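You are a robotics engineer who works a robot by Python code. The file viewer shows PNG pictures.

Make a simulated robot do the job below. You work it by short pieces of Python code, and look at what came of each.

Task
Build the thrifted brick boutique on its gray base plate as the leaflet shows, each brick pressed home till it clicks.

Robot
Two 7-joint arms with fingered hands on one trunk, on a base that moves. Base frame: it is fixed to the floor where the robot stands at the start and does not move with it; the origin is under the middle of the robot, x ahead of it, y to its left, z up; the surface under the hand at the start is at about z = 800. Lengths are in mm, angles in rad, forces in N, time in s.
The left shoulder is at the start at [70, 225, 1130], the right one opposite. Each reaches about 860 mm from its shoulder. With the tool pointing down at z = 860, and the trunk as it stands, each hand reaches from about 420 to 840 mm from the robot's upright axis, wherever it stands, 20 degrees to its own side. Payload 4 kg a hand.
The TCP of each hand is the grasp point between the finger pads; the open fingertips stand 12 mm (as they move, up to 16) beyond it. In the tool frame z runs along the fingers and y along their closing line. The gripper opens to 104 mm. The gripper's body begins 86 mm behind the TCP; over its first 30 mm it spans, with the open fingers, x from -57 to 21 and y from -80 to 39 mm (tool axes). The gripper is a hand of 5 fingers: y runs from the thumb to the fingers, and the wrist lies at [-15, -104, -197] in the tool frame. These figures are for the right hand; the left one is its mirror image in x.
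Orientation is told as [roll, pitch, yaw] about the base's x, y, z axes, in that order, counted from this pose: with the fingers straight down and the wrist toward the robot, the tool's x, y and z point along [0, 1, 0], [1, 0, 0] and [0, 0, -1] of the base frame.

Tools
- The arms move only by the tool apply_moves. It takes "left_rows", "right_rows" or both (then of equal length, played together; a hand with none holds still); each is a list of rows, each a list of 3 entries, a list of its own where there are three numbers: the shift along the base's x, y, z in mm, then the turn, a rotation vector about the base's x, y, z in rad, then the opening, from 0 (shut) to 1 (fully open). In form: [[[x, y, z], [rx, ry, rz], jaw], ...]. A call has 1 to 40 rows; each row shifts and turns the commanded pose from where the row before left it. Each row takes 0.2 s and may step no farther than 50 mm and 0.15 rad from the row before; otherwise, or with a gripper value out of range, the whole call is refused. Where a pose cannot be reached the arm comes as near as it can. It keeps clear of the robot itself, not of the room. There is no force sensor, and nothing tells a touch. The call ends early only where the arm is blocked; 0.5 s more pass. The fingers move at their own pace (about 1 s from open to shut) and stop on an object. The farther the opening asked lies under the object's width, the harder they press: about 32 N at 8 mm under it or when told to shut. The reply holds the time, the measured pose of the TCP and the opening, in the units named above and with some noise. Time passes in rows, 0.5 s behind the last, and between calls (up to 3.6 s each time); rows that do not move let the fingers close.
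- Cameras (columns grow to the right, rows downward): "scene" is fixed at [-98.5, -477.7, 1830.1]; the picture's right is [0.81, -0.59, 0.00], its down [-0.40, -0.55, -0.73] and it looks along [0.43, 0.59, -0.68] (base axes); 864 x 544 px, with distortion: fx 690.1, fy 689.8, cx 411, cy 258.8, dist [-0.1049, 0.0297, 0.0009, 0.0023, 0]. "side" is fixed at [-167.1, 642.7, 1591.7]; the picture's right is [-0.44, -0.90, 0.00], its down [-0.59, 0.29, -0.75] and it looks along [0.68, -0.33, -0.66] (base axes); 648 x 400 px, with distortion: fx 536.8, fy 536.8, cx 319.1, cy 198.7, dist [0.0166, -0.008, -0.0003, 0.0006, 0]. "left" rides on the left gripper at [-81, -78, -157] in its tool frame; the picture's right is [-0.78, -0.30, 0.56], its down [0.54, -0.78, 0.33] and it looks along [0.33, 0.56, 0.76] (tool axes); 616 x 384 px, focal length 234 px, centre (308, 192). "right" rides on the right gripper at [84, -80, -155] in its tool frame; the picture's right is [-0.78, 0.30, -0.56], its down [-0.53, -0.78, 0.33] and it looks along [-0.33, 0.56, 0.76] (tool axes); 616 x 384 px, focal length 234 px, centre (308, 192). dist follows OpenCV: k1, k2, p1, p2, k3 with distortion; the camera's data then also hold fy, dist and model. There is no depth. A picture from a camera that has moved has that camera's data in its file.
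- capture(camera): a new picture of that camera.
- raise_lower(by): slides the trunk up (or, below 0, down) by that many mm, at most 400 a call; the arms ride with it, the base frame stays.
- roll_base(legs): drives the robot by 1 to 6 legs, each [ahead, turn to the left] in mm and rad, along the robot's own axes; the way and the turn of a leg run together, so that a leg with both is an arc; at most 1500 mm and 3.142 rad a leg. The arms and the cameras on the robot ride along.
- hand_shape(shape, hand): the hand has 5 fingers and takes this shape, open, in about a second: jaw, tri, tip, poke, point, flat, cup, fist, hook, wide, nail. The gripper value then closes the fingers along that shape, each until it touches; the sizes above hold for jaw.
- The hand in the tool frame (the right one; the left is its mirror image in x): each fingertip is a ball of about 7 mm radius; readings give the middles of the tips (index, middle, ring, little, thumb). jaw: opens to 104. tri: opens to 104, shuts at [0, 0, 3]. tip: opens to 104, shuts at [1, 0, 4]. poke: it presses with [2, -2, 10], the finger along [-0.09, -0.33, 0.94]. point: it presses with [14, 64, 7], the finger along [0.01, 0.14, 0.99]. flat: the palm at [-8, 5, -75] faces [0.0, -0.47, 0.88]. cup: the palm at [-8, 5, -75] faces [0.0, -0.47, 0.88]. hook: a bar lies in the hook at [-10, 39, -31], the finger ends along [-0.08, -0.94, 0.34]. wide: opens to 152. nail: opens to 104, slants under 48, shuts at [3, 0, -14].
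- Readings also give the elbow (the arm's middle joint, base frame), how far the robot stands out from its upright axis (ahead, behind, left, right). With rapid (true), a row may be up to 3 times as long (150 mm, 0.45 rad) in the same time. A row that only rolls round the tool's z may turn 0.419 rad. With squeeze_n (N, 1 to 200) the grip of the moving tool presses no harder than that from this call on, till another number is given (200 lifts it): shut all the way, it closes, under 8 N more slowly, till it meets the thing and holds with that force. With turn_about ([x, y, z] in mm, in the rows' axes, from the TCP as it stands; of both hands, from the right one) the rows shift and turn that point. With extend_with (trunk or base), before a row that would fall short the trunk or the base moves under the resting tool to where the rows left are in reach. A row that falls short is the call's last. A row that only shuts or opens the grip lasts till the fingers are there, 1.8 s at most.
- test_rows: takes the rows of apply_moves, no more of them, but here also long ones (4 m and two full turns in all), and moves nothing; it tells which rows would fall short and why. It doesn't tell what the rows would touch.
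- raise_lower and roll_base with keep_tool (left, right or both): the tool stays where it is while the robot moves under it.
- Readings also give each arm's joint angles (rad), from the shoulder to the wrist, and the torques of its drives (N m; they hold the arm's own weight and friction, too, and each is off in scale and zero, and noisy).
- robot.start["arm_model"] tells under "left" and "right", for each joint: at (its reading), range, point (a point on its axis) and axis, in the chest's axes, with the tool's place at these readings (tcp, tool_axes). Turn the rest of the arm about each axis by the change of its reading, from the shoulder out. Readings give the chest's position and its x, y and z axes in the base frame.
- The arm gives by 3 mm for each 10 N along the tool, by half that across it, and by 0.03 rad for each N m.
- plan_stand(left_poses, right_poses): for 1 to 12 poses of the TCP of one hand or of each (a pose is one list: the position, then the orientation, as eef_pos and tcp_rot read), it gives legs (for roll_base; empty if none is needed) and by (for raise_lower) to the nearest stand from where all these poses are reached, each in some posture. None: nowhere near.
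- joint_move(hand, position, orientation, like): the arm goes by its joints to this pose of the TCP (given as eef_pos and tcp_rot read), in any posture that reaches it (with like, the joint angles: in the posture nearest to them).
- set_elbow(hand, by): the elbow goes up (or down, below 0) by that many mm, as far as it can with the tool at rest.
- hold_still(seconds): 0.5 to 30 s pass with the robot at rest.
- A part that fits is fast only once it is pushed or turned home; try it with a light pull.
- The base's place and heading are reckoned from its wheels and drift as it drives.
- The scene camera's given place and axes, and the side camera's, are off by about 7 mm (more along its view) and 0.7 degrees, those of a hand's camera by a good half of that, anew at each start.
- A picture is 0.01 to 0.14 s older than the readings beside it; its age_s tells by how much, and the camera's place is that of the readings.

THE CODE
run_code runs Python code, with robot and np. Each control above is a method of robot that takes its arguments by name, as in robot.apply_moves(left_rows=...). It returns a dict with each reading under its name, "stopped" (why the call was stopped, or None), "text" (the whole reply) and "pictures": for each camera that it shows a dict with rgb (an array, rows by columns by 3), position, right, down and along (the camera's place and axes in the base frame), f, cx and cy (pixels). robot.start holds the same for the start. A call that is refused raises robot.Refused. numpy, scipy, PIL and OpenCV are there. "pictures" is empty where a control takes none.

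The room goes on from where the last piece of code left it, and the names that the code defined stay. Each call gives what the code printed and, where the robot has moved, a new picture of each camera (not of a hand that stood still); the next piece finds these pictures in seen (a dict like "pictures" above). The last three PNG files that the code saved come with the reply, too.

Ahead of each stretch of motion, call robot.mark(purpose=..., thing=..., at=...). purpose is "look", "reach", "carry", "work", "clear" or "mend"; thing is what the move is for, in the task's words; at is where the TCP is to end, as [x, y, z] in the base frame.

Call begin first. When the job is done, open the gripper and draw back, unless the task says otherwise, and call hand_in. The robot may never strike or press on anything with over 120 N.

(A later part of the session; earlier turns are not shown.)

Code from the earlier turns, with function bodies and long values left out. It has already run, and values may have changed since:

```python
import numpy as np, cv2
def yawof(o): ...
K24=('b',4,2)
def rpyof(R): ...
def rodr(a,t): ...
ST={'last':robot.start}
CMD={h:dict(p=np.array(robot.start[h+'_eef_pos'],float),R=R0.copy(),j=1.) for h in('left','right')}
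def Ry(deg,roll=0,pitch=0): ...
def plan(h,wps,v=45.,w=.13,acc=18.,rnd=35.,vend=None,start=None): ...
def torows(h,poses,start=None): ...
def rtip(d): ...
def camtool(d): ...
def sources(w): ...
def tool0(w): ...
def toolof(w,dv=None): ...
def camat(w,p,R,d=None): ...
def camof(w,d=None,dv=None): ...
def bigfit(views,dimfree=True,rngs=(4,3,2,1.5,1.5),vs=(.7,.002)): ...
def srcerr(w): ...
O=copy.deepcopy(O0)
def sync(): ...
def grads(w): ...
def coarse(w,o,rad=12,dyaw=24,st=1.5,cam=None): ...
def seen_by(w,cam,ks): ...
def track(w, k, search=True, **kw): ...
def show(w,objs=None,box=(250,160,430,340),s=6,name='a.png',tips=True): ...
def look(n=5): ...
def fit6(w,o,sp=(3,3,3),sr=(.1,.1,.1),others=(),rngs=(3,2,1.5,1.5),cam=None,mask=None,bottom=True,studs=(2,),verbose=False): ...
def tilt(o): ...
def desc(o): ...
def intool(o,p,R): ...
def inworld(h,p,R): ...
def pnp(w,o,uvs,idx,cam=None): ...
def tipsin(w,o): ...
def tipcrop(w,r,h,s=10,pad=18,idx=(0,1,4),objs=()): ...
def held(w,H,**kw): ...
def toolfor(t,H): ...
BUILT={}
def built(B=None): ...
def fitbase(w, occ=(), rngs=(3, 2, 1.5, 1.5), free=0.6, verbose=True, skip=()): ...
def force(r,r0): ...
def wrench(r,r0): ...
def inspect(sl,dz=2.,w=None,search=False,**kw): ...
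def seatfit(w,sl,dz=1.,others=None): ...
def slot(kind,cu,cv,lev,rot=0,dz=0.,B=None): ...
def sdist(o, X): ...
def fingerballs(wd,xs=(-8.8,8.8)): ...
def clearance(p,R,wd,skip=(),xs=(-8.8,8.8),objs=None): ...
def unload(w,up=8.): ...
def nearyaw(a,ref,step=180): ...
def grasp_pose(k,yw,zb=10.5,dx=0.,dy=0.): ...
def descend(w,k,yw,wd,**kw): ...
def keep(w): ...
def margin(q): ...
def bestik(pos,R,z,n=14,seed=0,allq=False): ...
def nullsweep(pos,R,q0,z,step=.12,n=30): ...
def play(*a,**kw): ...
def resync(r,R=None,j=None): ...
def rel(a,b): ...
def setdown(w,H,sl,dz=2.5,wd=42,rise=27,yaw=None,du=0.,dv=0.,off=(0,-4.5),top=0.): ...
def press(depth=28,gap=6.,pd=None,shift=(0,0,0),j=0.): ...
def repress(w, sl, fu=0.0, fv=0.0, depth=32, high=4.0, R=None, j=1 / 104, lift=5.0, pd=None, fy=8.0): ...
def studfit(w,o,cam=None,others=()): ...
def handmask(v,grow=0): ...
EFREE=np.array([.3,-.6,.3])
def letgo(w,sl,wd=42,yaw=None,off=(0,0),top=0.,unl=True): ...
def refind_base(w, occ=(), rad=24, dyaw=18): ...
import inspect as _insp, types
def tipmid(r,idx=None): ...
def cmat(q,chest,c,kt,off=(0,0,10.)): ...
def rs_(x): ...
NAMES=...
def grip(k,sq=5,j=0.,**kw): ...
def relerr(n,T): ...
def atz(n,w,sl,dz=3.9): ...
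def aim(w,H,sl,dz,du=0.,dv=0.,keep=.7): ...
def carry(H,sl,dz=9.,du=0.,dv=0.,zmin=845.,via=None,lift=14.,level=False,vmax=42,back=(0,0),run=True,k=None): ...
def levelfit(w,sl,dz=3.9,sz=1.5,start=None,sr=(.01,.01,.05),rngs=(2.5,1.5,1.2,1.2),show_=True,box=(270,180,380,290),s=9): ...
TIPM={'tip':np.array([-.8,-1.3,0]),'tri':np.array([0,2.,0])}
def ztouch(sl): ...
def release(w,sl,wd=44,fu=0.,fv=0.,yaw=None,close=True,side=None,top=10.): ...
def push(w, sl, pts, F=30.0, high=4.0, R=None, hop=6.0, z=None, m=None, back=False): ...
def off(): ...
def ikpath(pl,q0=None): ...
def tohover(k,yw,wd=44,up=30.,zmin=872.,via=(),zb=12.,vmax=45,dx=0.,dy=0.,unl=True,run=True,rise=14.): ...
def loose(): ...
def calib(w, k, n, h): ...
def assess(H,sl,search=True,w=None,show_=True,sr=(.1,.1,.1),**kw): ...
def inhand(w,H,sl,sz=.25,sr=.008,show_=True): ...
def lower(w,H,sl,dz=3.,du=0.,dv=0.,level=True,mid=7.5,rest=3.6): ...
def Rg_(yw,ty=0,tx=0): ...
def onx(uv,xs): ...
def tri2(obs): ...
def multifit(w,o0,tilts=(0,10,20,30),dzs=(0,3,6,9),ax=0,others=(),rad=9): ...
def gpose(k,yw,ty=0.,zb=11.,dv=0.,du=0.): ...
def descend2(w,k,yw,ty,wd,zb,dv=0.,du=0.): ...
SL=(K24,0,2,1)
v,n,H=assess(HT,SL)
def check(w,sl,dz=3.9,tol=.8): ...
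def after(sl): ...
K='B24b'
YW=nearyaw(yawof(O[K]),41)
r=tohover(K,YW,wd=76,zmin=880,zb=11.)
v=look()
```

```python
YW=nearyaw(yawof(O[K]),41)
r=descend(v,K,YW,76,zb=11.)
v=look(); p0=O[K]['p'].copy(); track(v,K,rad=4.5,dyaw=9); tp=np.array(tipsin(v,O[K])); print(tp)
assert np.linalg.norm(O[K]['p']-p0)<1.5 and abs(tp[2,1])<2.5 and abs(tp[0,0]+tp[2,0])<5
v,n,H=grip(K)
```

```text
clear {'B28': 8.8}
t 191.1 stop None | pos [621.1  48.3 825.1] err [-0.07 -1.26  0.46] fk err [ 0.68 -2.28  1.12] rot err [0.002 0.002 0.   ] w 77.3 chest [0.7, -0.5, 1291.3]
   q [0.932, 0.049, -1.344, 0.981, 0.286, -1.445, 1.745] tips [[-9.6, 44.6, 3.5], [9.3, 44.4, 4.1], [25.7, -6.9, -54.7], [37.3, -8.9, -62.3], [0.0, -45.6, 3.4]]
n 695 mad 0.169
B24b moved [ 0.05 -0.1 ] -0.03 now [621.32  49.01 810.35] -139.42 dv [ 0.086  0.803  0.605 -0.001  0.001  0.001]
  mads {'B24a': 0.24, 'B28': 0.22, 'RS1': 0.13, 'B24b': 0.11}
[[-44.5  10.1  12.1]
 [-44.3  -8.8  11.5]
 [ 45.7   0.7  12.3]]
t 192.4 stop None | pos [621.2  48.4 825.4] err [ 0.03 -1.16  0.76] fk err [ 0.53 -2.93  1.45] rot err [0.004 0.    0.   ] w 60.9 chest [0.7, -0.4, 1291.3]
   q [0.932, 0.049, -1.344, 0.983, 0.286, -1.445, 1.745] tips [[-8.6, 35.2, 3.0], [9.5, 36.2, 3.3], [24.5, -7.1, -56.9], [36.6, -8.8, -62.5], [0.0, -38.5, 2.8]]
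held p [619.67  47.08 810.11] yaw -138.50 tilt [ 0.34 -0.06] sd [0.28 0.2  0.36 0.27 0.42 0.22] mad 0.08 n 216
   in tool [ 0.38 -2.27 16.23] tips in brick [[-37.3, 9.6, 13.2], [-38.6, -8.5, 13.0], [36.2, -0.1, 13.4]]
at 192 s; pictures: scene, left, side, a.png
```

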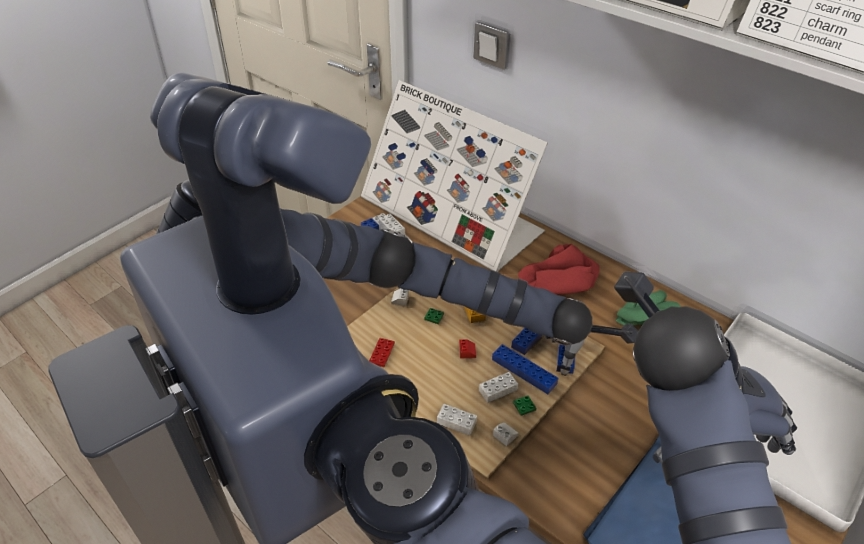

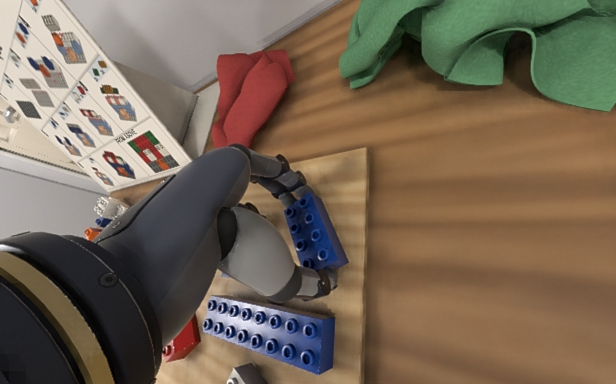

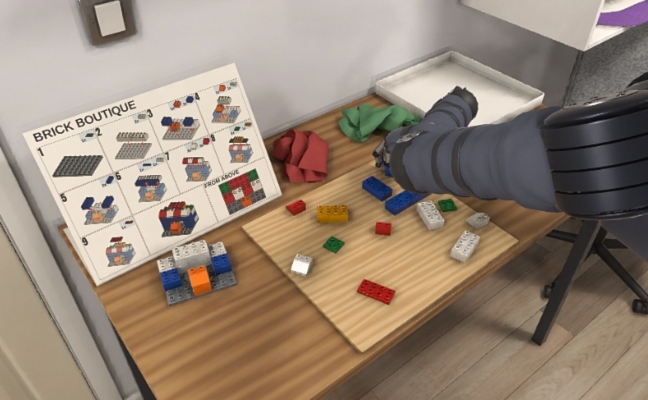

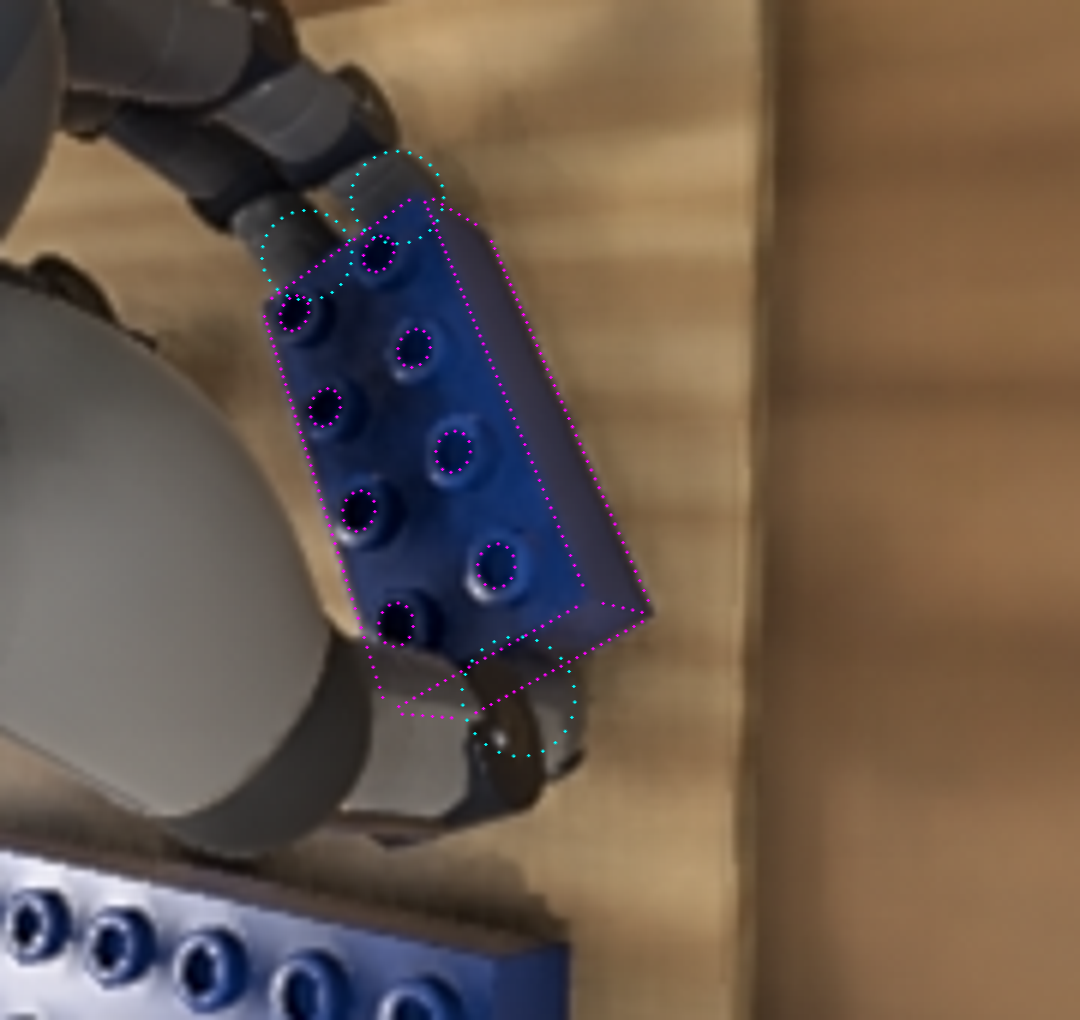

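```python
H=calib(v,K,n,H); HT=H
SL=(K24,3,1,1,-90)
r=carry(HT,SL,dz=12,du=3.5,back=(6,0),zmin=858,level=True); rfree=r
v,n,H=assess(HT,SL)
```

```text
n 670 mad 0.169
B24b moved [0.09 0.22] 0.0 now [619.76  47.3  810.35] -138.5 dv [ 0.22   1.021  0.713 -0.002  0.001  0.002]
  mads {'B24a': 0.39, 'B28': 0.21, 'RS1': 0.12, 'B24b': 0.12}
in tool [ 0.42 -2.3  16.1 ] bias [ 0.04 -0.04 -0.15]
rows 18 yaw [ 0.   0.  -3.8] every row is in reach
left fingertips at the last pose, as now bent (base frame): [[583.0, 489.0, 852.0], [584.0, 507.0, 852.0], [542.0, 526.0, 913.0], [540.0, 537.0, 919.0], [508.0, 503.0, 853.0]]
t 196.4 stop None | pos [547.3 499.7 854.8] err [-0.04 -1.81  0.02] fk err [ 0.53 -2.33  1.45] rot err [-0.003  0.     0.006] w 60.2 chest [0.7, -0.2, 1291.8]
   q [0.894, 1.215, -1.417, 1.304, 1.41, -0.4, 0.086] tips [[-8.6, 35.2, 3.0], [9.5, 34.5, 4.0], [25.2, -6.2, -64.1], [35.8, -6.0, -69.3], [0.0, -38.5, 2.8]]
base moved [ 0.66 -0.04] 0.05 dv [-0.461  0.028  0.521  0.001 -0.003  0.   ] mads {'base': (163, 0.18), 'W1': (10, 0.17), 'O22': (36, 0.76), 'B22a': (12, 0.34), 'B22b': (61, 0.19), 'OS': (70, 0.24), 'W3': (9, 0.29)}
held p [544.11 499.89 839.49] yaw 177.72 tilt [-0.33  0.14] sd [0.3  0.23 0.39 0.31 0.45 0.23] mad 0.09 n 214
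   in tool [ 0.43 -2.7  16.34] tips in brick [[-37.7, 9.7, 13.4], [-37.4, -8.4, 12.3], [35.8, -0.4, 13.5]]
   off slot, plate axes (u,v,z) [ 5.17 -1.88 12.51] turn [0.14 0.33 0.73]
   tool err [-0.6  -2.2   1.06] [-0.001 -0.002  0.008]
at 196 s; pictures: scene, left, side, a.png
```

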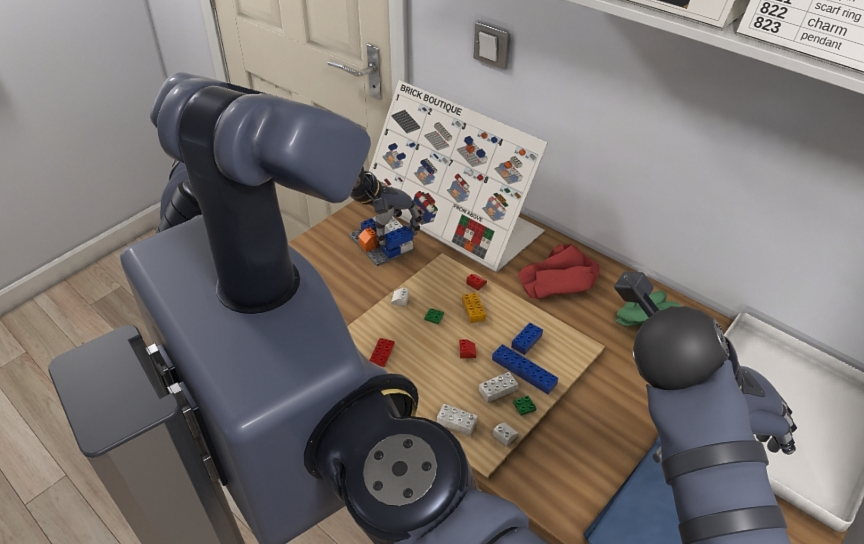

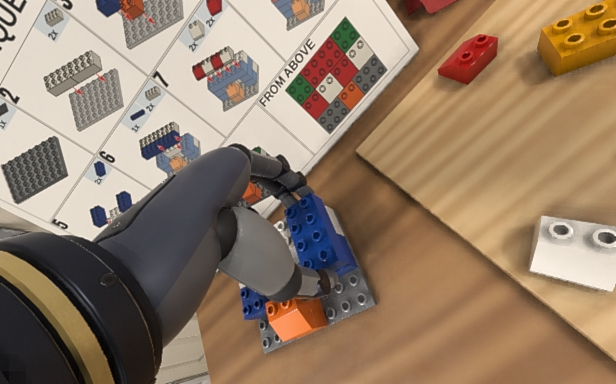

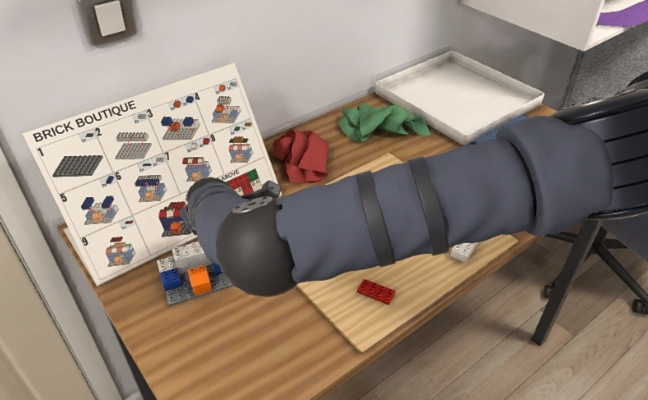

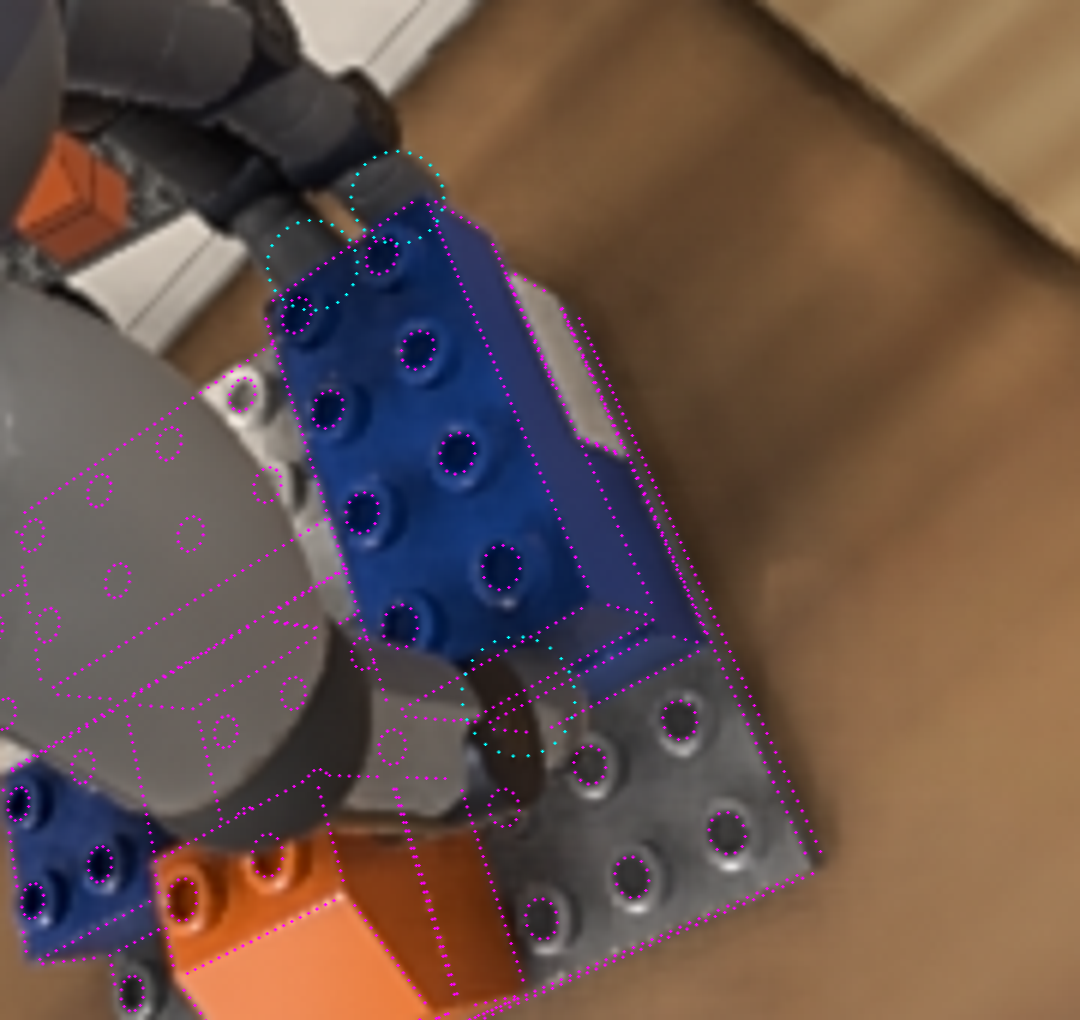

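```python
v,n,H2=lower(v,H,SL,dz=2.8,du=.2,mid=8,rest=3.9); print(studfit(v,slot(*SL,dz=3.9),others=built()))
```

```text
t 197.6 stop None | pos [550.5 506.4 845.7] err [1.03 0.05 0.64] fk err [-0.23 -1.66  0.59] rot err [0.    0.001 0.007] w 60.2 chest [-0.1, 0.3, 1287.3]
   q [0.932, 1.199, -1.48, 1.257, 1.52, -0.374, -0.021] tips [[-8.6, 35.2, 3.0], [7.4, 35.1, 3.8], [25.2, -6.2, -64.1], [35.8, -6.0, -69.3], [0.0, -38.5, 2.8]]
force [-1.4  0.2  1.9]
base moved [0.46 0.01] -0.11 dv [-0.318 -0.004  0.222  0.    -0.002  0.   ] mads {'base': (165, 0.18), 'W1': (20, 0.55), 'W2': (4, 0.06), 'O22': (38, 0.61), 'B22a': (30, 0.09), 'B22b': (64, 0.23), 'OS': (78, 0.21), 'W3': (11, 0.24)}
level fit p [546.58 505.04 830.3 ] yaw 176.75 tilt [0.23 0.07] sd [0.25 0.2  0.36 0.27 0.34 0.2 ] mad 0.12 n 219
   off slot, plate axes (u,v,z) [-0.1  -0.05  3.33] turn [ 0.07 -0.23 -0.12]
   if it rests at 3.9 : [ 0.19 -0.34  3.9 ]
in tool [ 0.06 -2.77 16.19]
{(-1, -1): [0.3, 0.12], (-1, 1): [0.59, 0.3], (1, -1): [0.5, 0.2], (1, 1): [0.46, 0.2], (3, 1): [0.49, 0.12]}
at 198 s; pictures: scene, left, side, a.png
```

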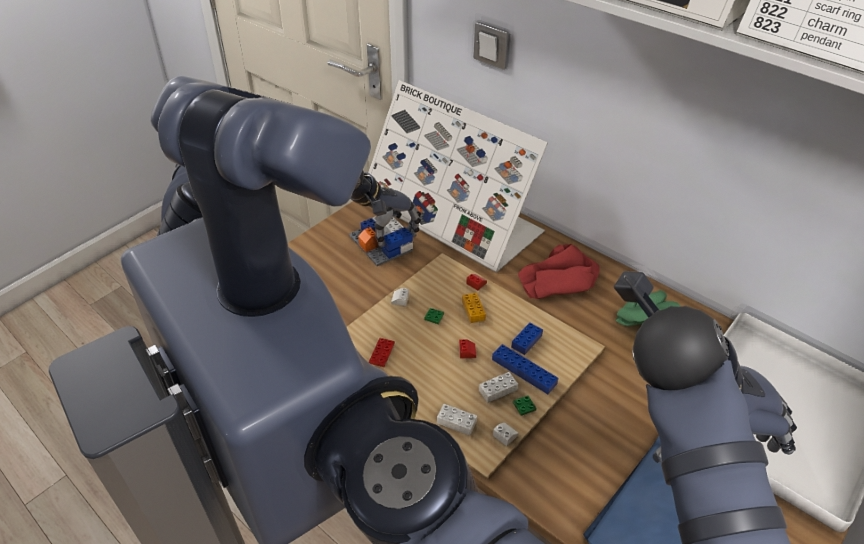

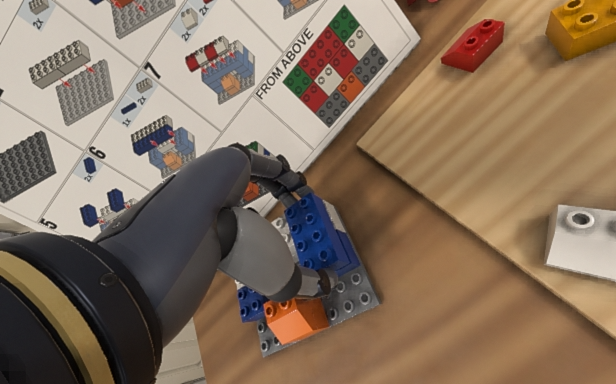

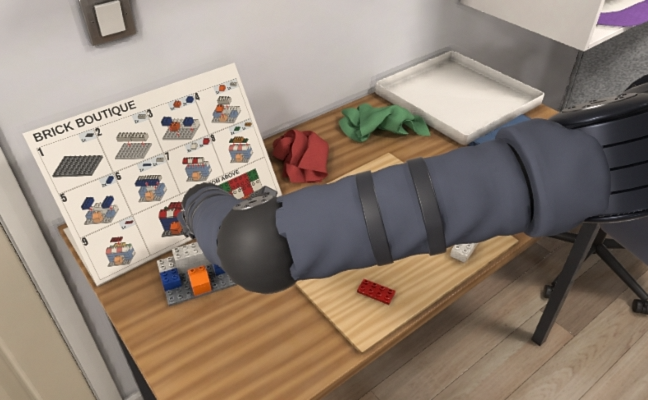

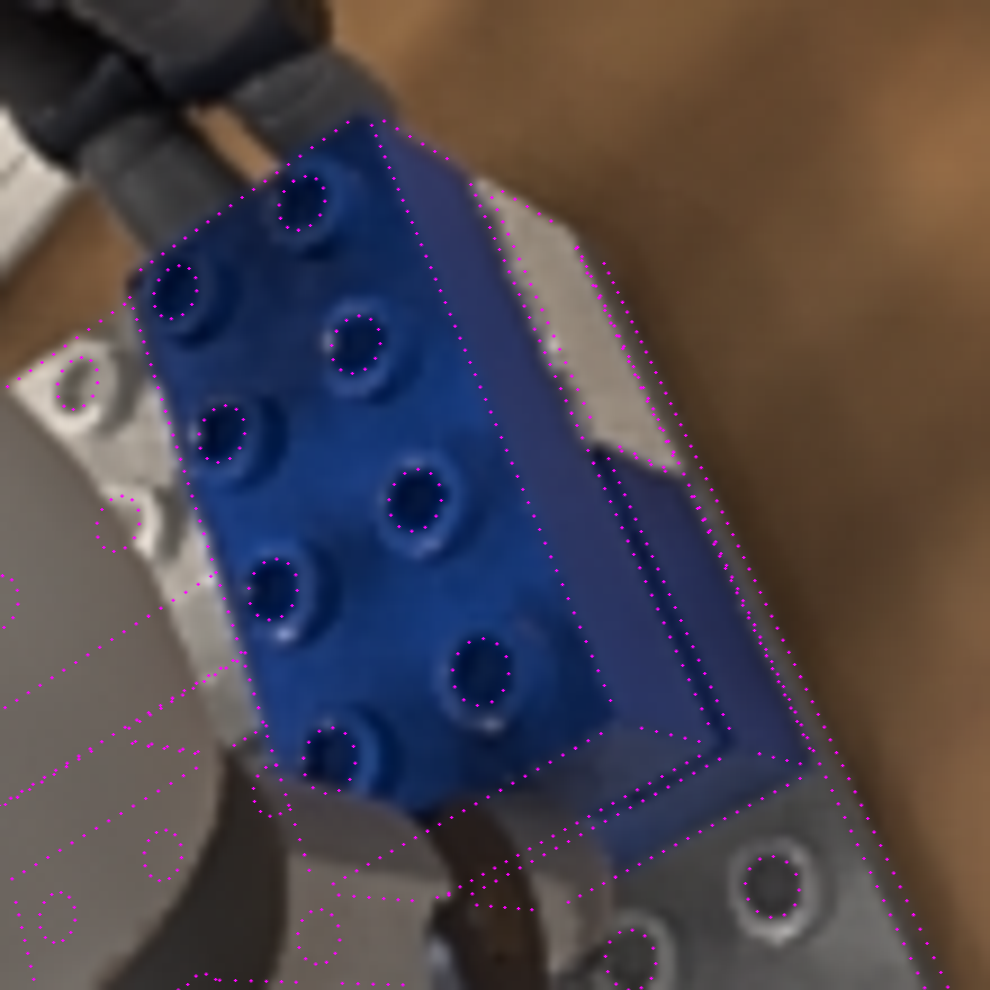

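```python
def release(w,sl,wd=44,fu=0.,fv=0.,yaw=None,close=True,side=None,top=10.):
    c=CMD['left']; g,Rg=c['p'],c['R']; T=slot(*sl); e=(toolof(w)[0]-w['cmd']['p'])*[.7,.7,.3]
    yw=yaw if yaw is not None else nearyaw(yawof(T),np.degrees(rpyof(Rg))[2],90); Rp=Ry(yw)
    q=T['p']+O['base']['R']@[fu,fv,0]-Rp@TIPM[ST['last']['left_shape']]-e; q[2]=ztouch(sl)+top
    g2=g+(Rg[:,1]*side if side is not None else 0)
    ps=[(g,Rg,wd/104)]+plan('left',[(g2+[0,0,4],None,wd/104),(np.r_[g2[:2],q[2]-1],None,wd/104),(q,Rp,wd/104)],v=16,acc=8,rnd=2,start=dict(p=g,R=Rg,j=wd/104))
    if close: ps+=[(q,Rp,0.)]
    robot.mark(purpose='work',thing=NAMES[K],at=[float(q[0]),float(q[1]),float(ztouch(sl))])
    return play(ps,squeeze_n=8)
r=release(v,SL,76,fv=-22.,side=-1.5); rfree=r
v=look(); assert check(v,SL)
r=push(v,SL,[(0,-22.),(0,23)],F=32)
v,n=after(SL)
```

```text
t 203.3 stop None | pos [522.1 505.9 872.1] err [-0.05 -1.07  1.71] fk err [-0.41 -0.02  0.81] rot err [-0.    -0.005  0.004] w 0.1 chest [0.0, 0.4, 1287.3]
   q [0.935, 1.321, -1.478, 1.429, 1.36, -0.387, 0.173] tips [[-8.3, 4.0, 3.7], [9.2, 4.4, 4.8], [24.7, -7.1, -54.5], [37.4, -8.4, -61.5], [0.1, -6.7, 2.8]]
base moved [-0.28  0.38] 0.1 dv [ 0.195 -0.263  0.257  0.001 -0.002 -0.   ] mads {'base': (174, 0.15), 'W1': (17, 0.7), 'O22': (36, 0.48), 'B22a': (34, 0.24), 'B22b': (11, 0.32), 'OS': (47, 0.17), 'W3': (1, 0.51)}
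level fit p [546.7  505.61 830.13] yaw 176.95 tilt [ 0.26 -0.3 ] sd [0.46 0.3  0.84 0.38 0.39 0.25] mad 0.14 n 127
   off slot, plate axes (u,v,z) [-0.28  0.25  3.15] turn [-0.3  -0.26 -0.02]
   if it rests at 3.9 : [ 0.05 -0.18  3.9 ]
   if it rests at 3.9 : [ 0.05 -0.18  3.9 ]
{}
t 207.7 stop None | pos [566.3 501.6 860. ] err [ 8.62 -5.88 21.37] fk err [ 7.89 -6.43 18.91] rot err [-0.007 -0.038  0.006] w 0.1 chest [-2.9, -4.0, 1290.8]
   q [0.934, 1.173, -1.447, 1.223, 1.499, -0.37, 0.007] tips [[-9.5, 1.6, 4.3], [8.7, 1.5, 3.2], [25.0, -4.7, -66.0], [37.7, -5.1, -70.2], [0.2, -4.8, 2.3]]
force [ 5.3 -2.9 29.1] rows 21
base moved [-0.65 -0.51] -0.12 dv [ 0.449  0.352  1.511  0.002 -0.001 -0.001] mads {'base': (226, 0.17), 'W1': (34, 0.56), 'W2': (48, 0.27), 'O22': (47, 0.32), 'B22a': (42, 0.72), 'B22b': (103, 0.19), 'OS': (110, 0.29), 'W3': (28, 0.13)}
level fit p [546.04 505.53 827.29] yaw 177.03 tilt [-4.78 -1.47] sd [0.2  0.25 0.46 0.4  0.43 0.19] mad 0.13 n 215
   off slot, plate axes (u,v,z) [-0.75  0.32  0.31] turn [-1.47  4.77  0.12]
   if it rests at 0.0 : [-0.9   0.44  0.  ]
   seat dz 1.88 tilt [-4.6 -0.9] mad 0.19 | level: dz 0.91 mad 0.35 n 236
[[-22.7, 11.5, 29.9], [-22.5, -6.7, 30.9], [-16.2, 1.9, 31.6]] {(-1, 1): [-0.07, -0.21], (1, -1): [-1.02, 0.6], (1, 1): [-0.66, 1.37], (3, -1): [-1.05, 0.49], (3, 1): [-0.62, 1.23]}
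at 208 s; pictures: scene, right, left, side, a.png
```

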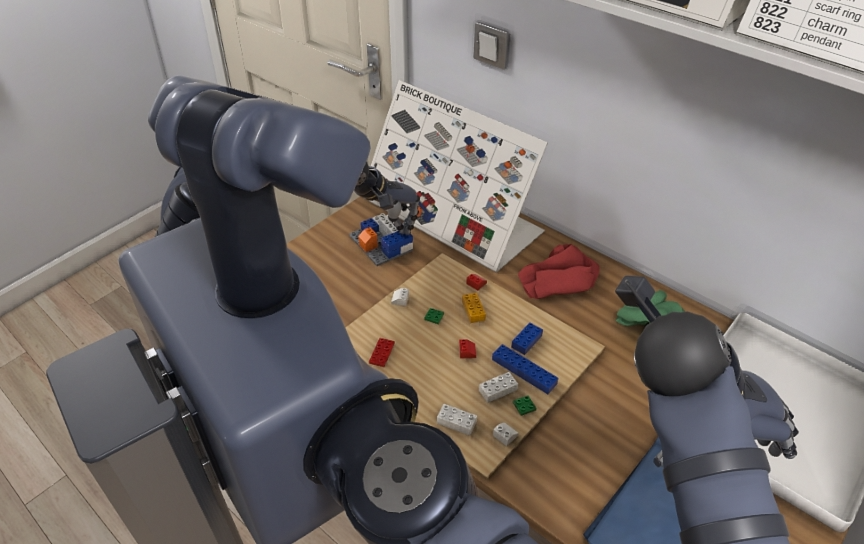

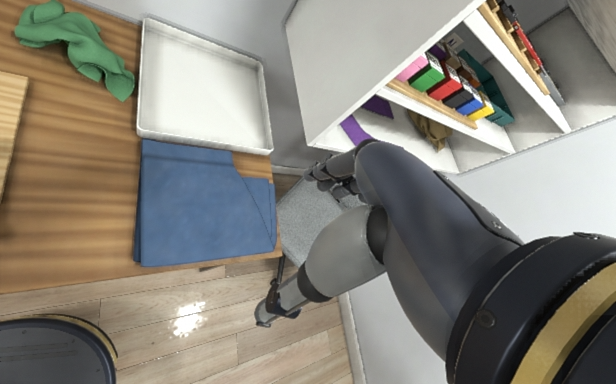

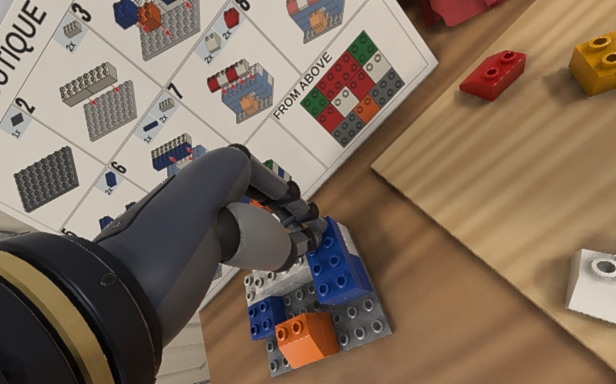

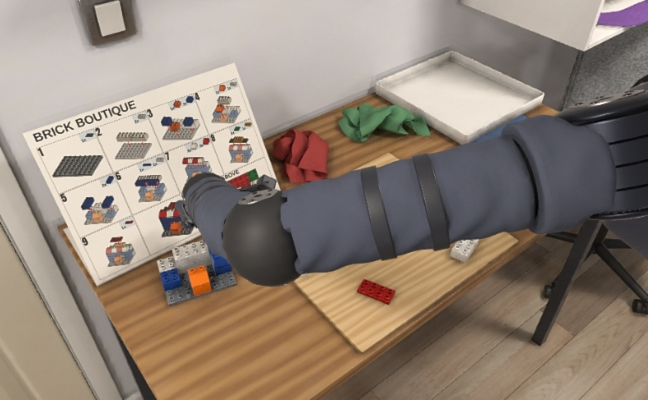

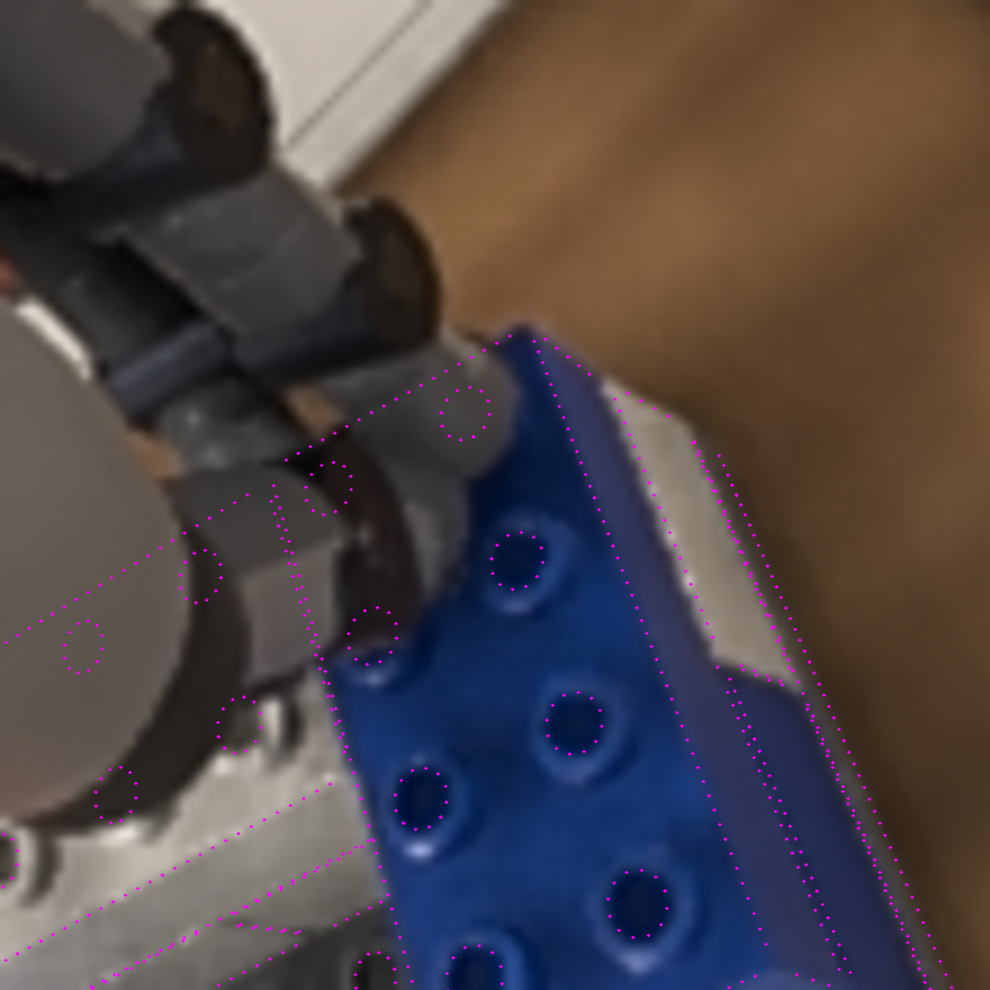

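```python
def turnto(sl,yaw,fu,fv,top=9.):
    c=CMD['left']; q0=ST['touch']; T=slot(*sl); Rp=Ry(yaw)
    q=T['p']+O['base']['R']@[fu,fv,0]-Rp@TIPM[ST['last']['left_shape']]-EFREE*[1,2,0]; q[2]=ztouch(sl)+top
    pre=[((c['p']+q0)/2,c['R'],0.),(q0+[0,0,.5],c['R'],0.)]
    pl=pre+plan('left',[(np.r_[q0[:2],q[2]],None,None),(q,Rp,None)],v=20,acc=12,w=.148,rnd=4,vend=10,start=dict(p=pre[-1][0],R=c['R'],j=0.))
    t=robot.test_rows(left_rows=torows('left',pl))['text']; print(len(pl),t[:60]); assert 'every row' in t
    return play(pl)
r=turnto(SL,yawof(O['base'])+180,-7.5,0); rfree=r
v=look(); fitbase(v,[slot(*SL,dz=1.5)]); n=levelfit(v,SL,1.5,sr=(.1,.05,.05)); print(tipsin(v,slot(*SL)))
```

```text
15 every row is in reach
left fingertips at the last pose, as n
t 211.1 stop None | pos [547.2 510.3 870.8] err [ 1.15 -0.57  1.41] fk err [ 1.28 -1.69  2.02] rot err [ 0.003 -0.002  0.005] w 0.1 chest [0.2, 0.4, 1292.0]
   q [0.949, 0.939, -1.297, 1.269, 0.668, -1.466, 1.986] tips [[-9.5, 1.6, 4.3], [8.7, 1.5, 3.2], [25.0, -4.7, -66.0], [37.7, -5.1, -70.2], [0.2, -4.8, 2.3]]
base moved [0.82 0.16] -0.03 dv [-0.566 -0.111  0.021 -0.     0.001  0.   ] mads {'base': (31, 0.25), 'W1': (51, 0.26), 'W2': (63, 0.18), 'B22a': (18, 0.22), 'B22b': (20, 0.41), 'W3': (121, 0.11)}
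level fit p [547.   504.76 829.36] yaw 176.84 tilt [-4.78 -0.23] sd [0.24 0.19 0.5  0.38 0.39 0.2 ] mad 0.17 n 212
   off slot, plate axes (u,v,z) [0.16 0.54 2.38] turn [-0.23  4.78  0.01]
   if it rests at 1.5 : [-0.2   0.16  1.5 ]
[[-9.3, -6.7, 39.9], [8.9, -6.5, 41.0], [0.4, -0.2, 41.9]]
at 211 s; pictures: scene, right, left, side, a.png
```

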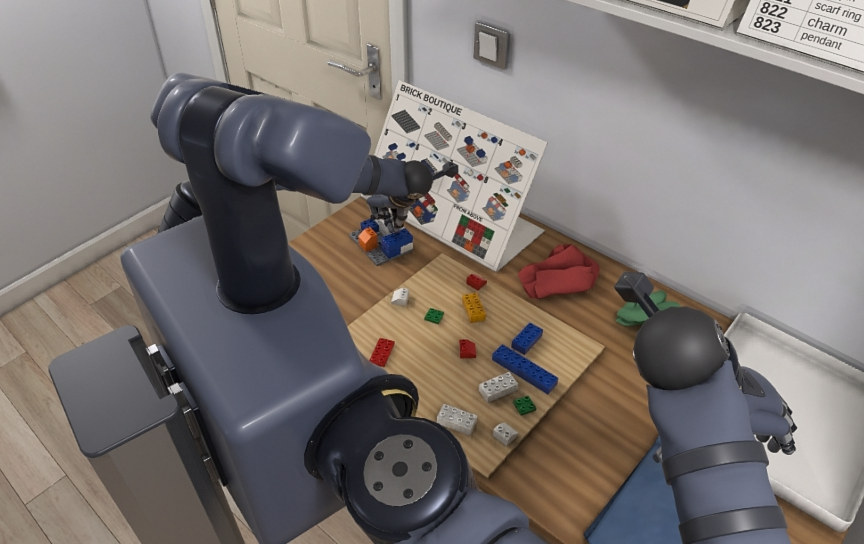

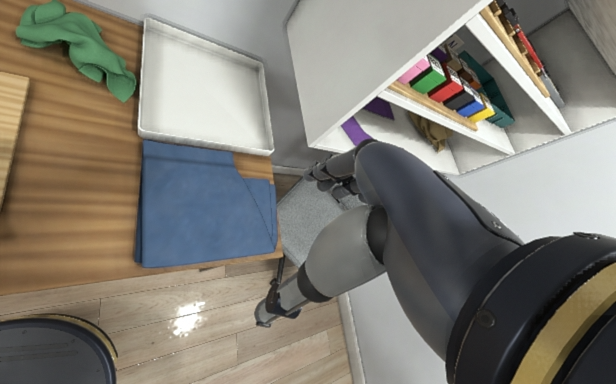

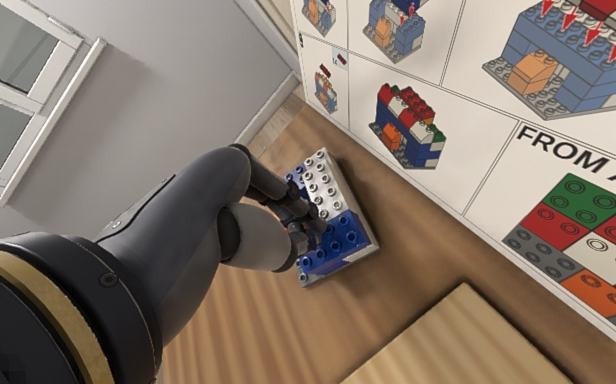

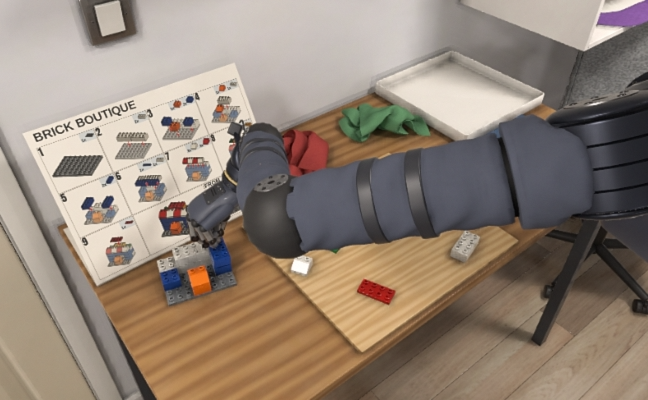

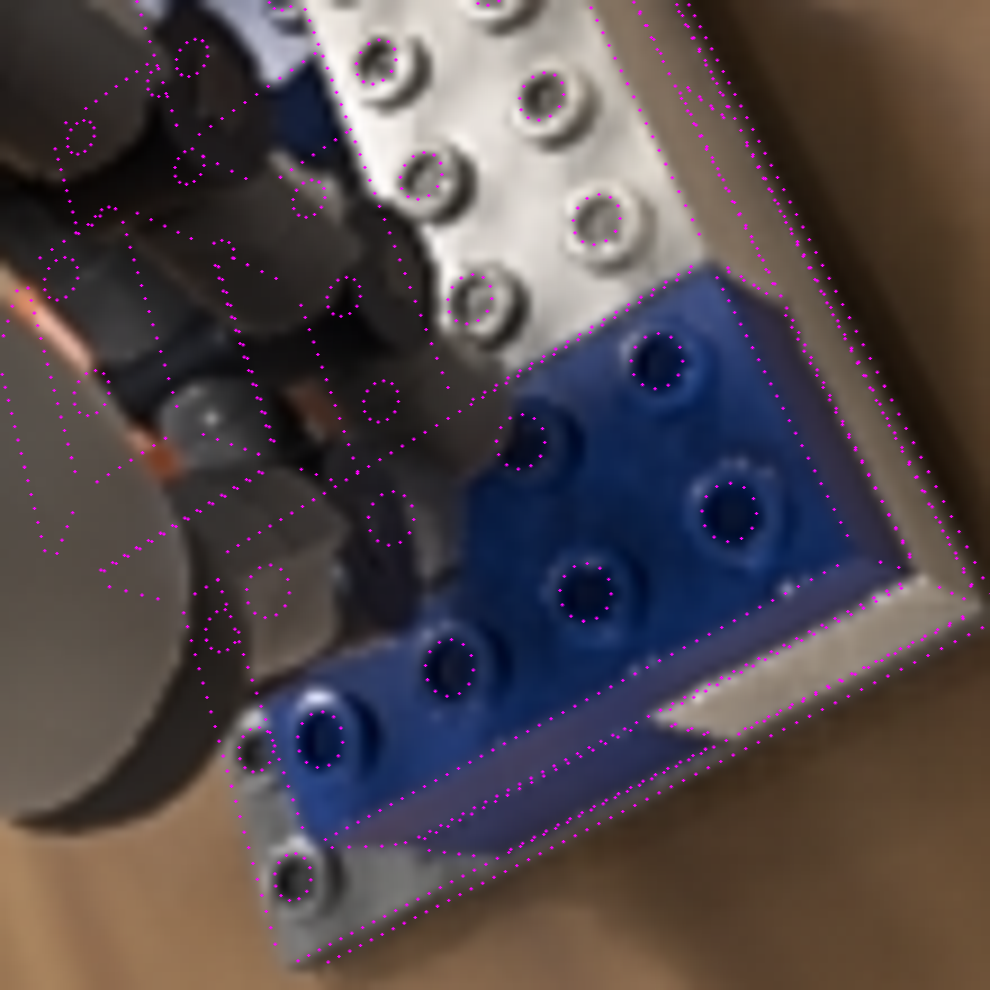

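```python
def fmid(r): return np.array(r['left_fingertips'])[[0,1]].mean(0)*[1,1,0]
r=push(v,SL,[(-8.,0)],F=33,m=fmid(rfree))
v,n=after(SL)
```

```text
t 212.6 stop None | pos [544.8 513.5 860.2] err [ 5.54  0.75 22.25] fk err [ 3.41 -0.59 19.5 ] rot err [ 0.018 -0.029  0.008] w 0.1 chest [-4.6, -4.0, 1292.4]
   q [0.916, 0.93, -1.29, 1.239, 0.634, -1.421, 2.011] tips [[-8.7, 0.6, 3.0], [8.9, 1.3, 1.9], [25.0, -4.7, -66.0], [37.7, -5.1, -70.2], [0.2, -4.8, 2.3]]
force [ 4.3  3.9 36. ] rows 6
base moved [-0.16 -0.28] 0.07 dv [ 0.113  0.195  1.139  0.001  0.001 -0.   ] mads {'base': (32, 0.19), 'W1': (53, 0.21), 'W2': (63, 0.19), 'B22a': (20, 0.58), 'B22b': (23, 0.3), 'W3': (119, 0.12)}
level fit p [546.48 504.78 827.53] yaw 176.94 tilt [-0.01  0.09] sd [0.19 0.21 0.49 0.39 0.36 0.2 ] mad 0.14 n 205
   off slot, plate axes (u,v,z) [-0.09  0.11  0.55] turn [0.09 0.01 0.05]
   if it rests at 0.0 : [-0.33 -0.12  0.  ]
   seat dz 0.56 tilt [ 0.3 -0.1] mad 0.18 | level: dz 0.64 mad 0.15 n 205
[[-6.2, -9.7, 30.4], [11.4, -10.3, 31.0], [2.7, -4.3, 30.7]] {(-3, -1): [0.13, 0.06], (-3, 1): [0.06, -0.35], (-1, 1): [0.08, -0.3]}
at 213 s; pictures: scene, right, left, side, a.png
```

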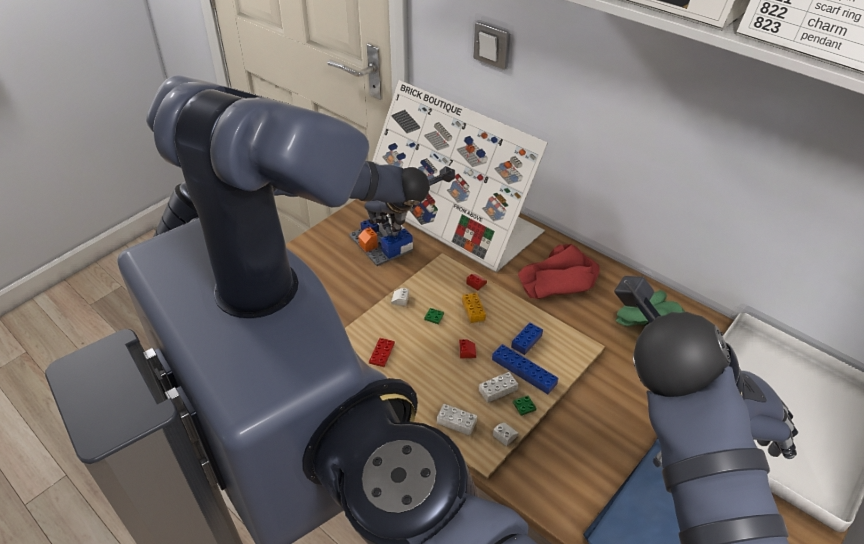

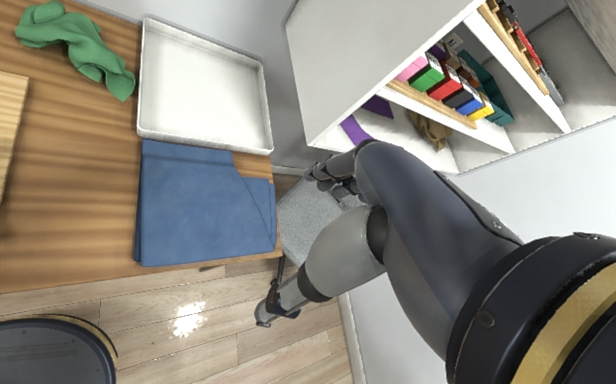

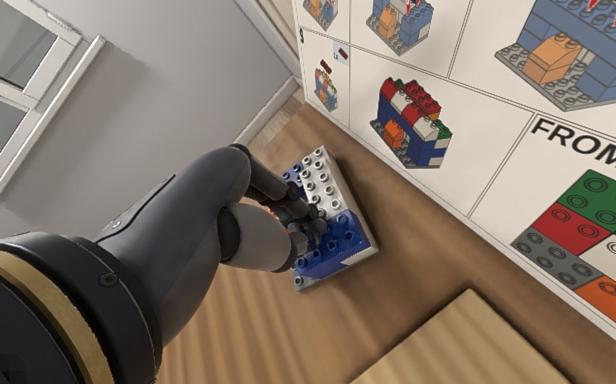

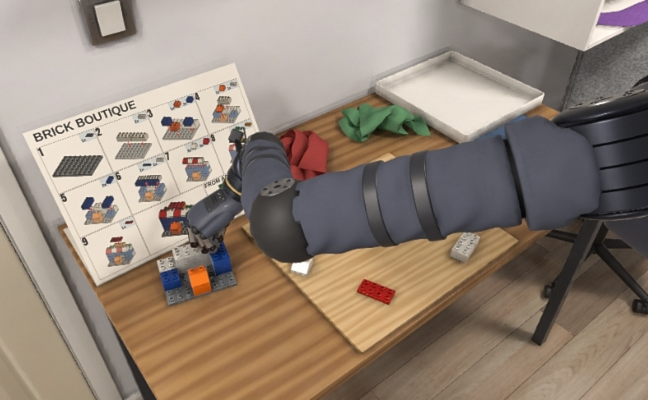

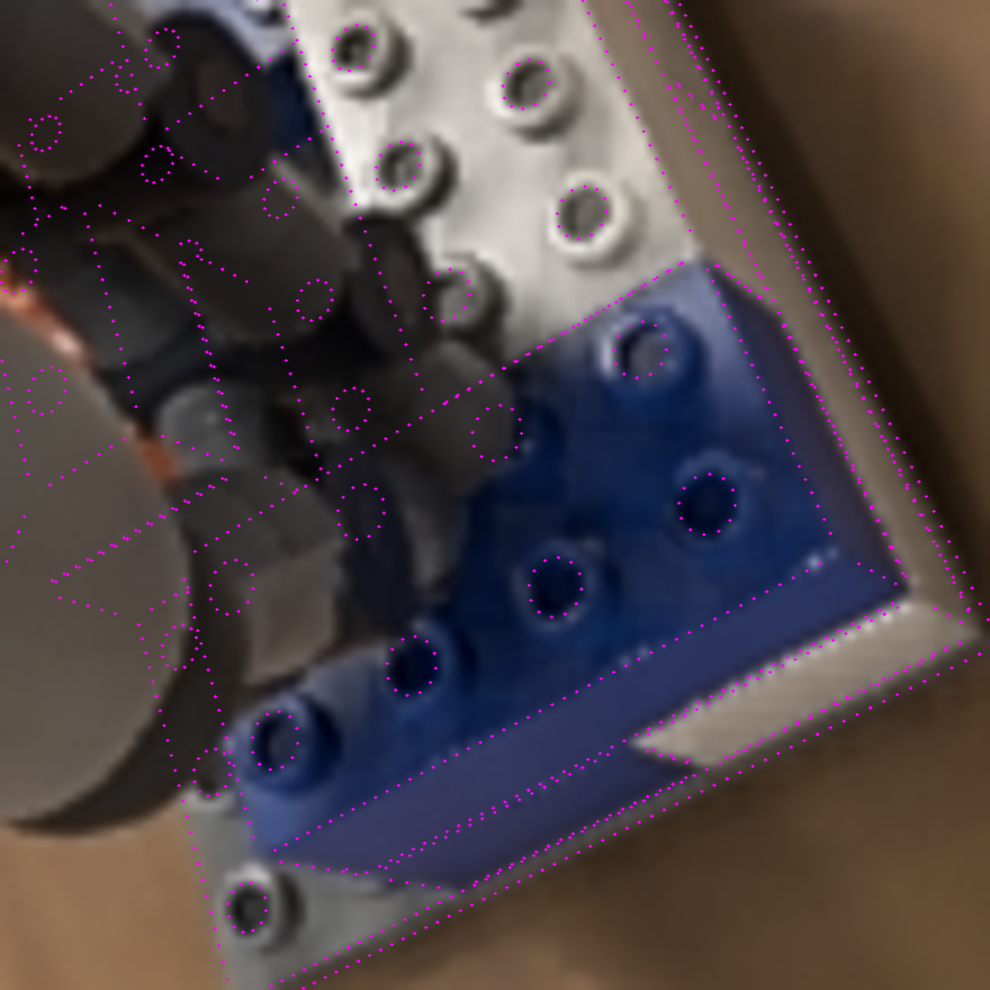

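```python
BUILT[K]=SL; O[K]['on']='plate'
src=_insp.getsource(push).replace('[.9,1,1]','[.78,.7,1]'); exec(src); PUSHSRC=src
K='B24a'; YW=nearyaw(yawof(O[K])+90,104); print(YW)
pl=tohover(K,YW,wd=44,zmin=880,zb=11.,dx=16,run=False)
g,R=grasp_pose(K,YW,zb=11,dx=16); print(ikpath(pl+[(g,R,0)])); print(robot.test_rows(left_rows=torows('left',pl+[(g,R,.4)]))['text'])
```

```text
104.60181372994396
rows 15 clear {} (True, np.float64(0.05), array([ 1.05,  0.02, -1.36,  0.79,  0.73, -1.89,  2.58]))
every row is in reach
(True, np.float64(0.05), array([ 1.03, -0.03, -1.38,  0.65,  0.71, -1.8 ,  2.55]))
every row is in reach
left fingertips at the last pose, as now bent (base frame): [[585.0, 123.0, 823.0], [567.0, 120.0, 824.0], [553.0, 111.0, 892.0], [542.0, 106.0, 896.0], [577.0, 116.0, 824.0]]
at 213 s; pictures: scene, side
```

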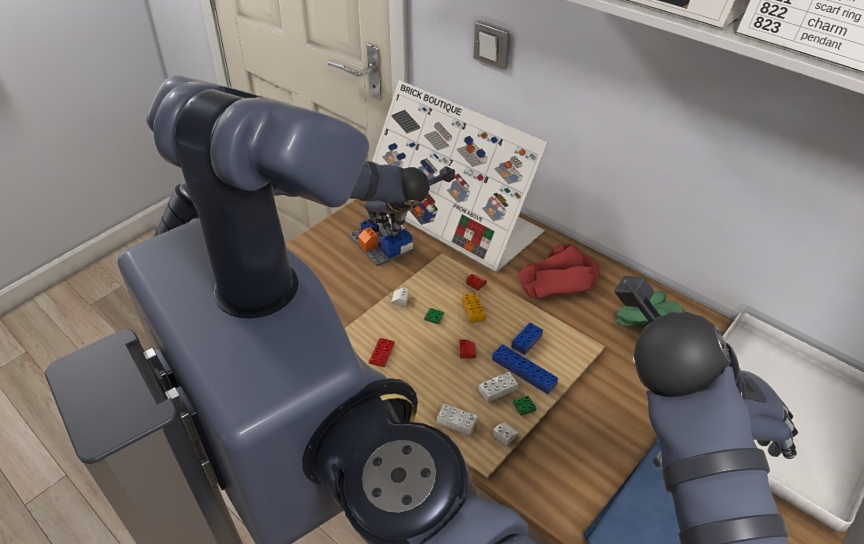

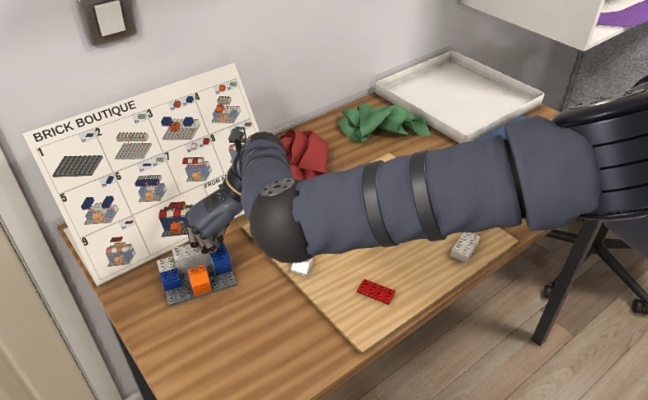

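```python
r=tohover(K,YW,wd=44,zmin=868,zb=11.,dx=16,up=27)
v=look(); track(v,K); show(v,loose(),box=(220,110,440,330),s=5)
```

```text
rows 15 clear {} (True, np.float64(0.05), array([ 1.02,  0.01, -1.28,  0.77,  0.64, -1.9 ,  2.55]))
every row is in reach
t 216.0 stop None | pos [575.7 119.6 852.7] err [ 0.32 -3.23  0.65] fk err [ 0.65 -2.58  1.47] rot err [0.003 0.002 0.001] w 42.9 chest [0.2, -0.3, 1290.7]
   q [1.018, 0.005, -1.264, 0.775, 0.621, -1.916, 2.543] tips [[-9.5, 29.6, 3.4], [9.2, 28.9, 3.5], [25.6, -6.8, -55.2], [36.3, -8.5, -61.8], [0.9, -28.4, 3.1]]
n 1187 mad 0.181
B24a moved [ 0.11 -0.08] -0.1 now [591.27 126.18 810.35] -165.5 dv [-0.896  1.777  0.183  0.     0.001  0.   ]
  mads {'Y': 0.21, 'W4': 0.24, 'W5': 0.23, 'B28': 0.11, 'G1': 0.17, 'G2': 0.23, 'RS1': 0.09, 'RS2': 0.21, 'WS1': 0.28, 'B24a': 0.17}
at 216 s; pictures: scene, right, left, side, a.png
```

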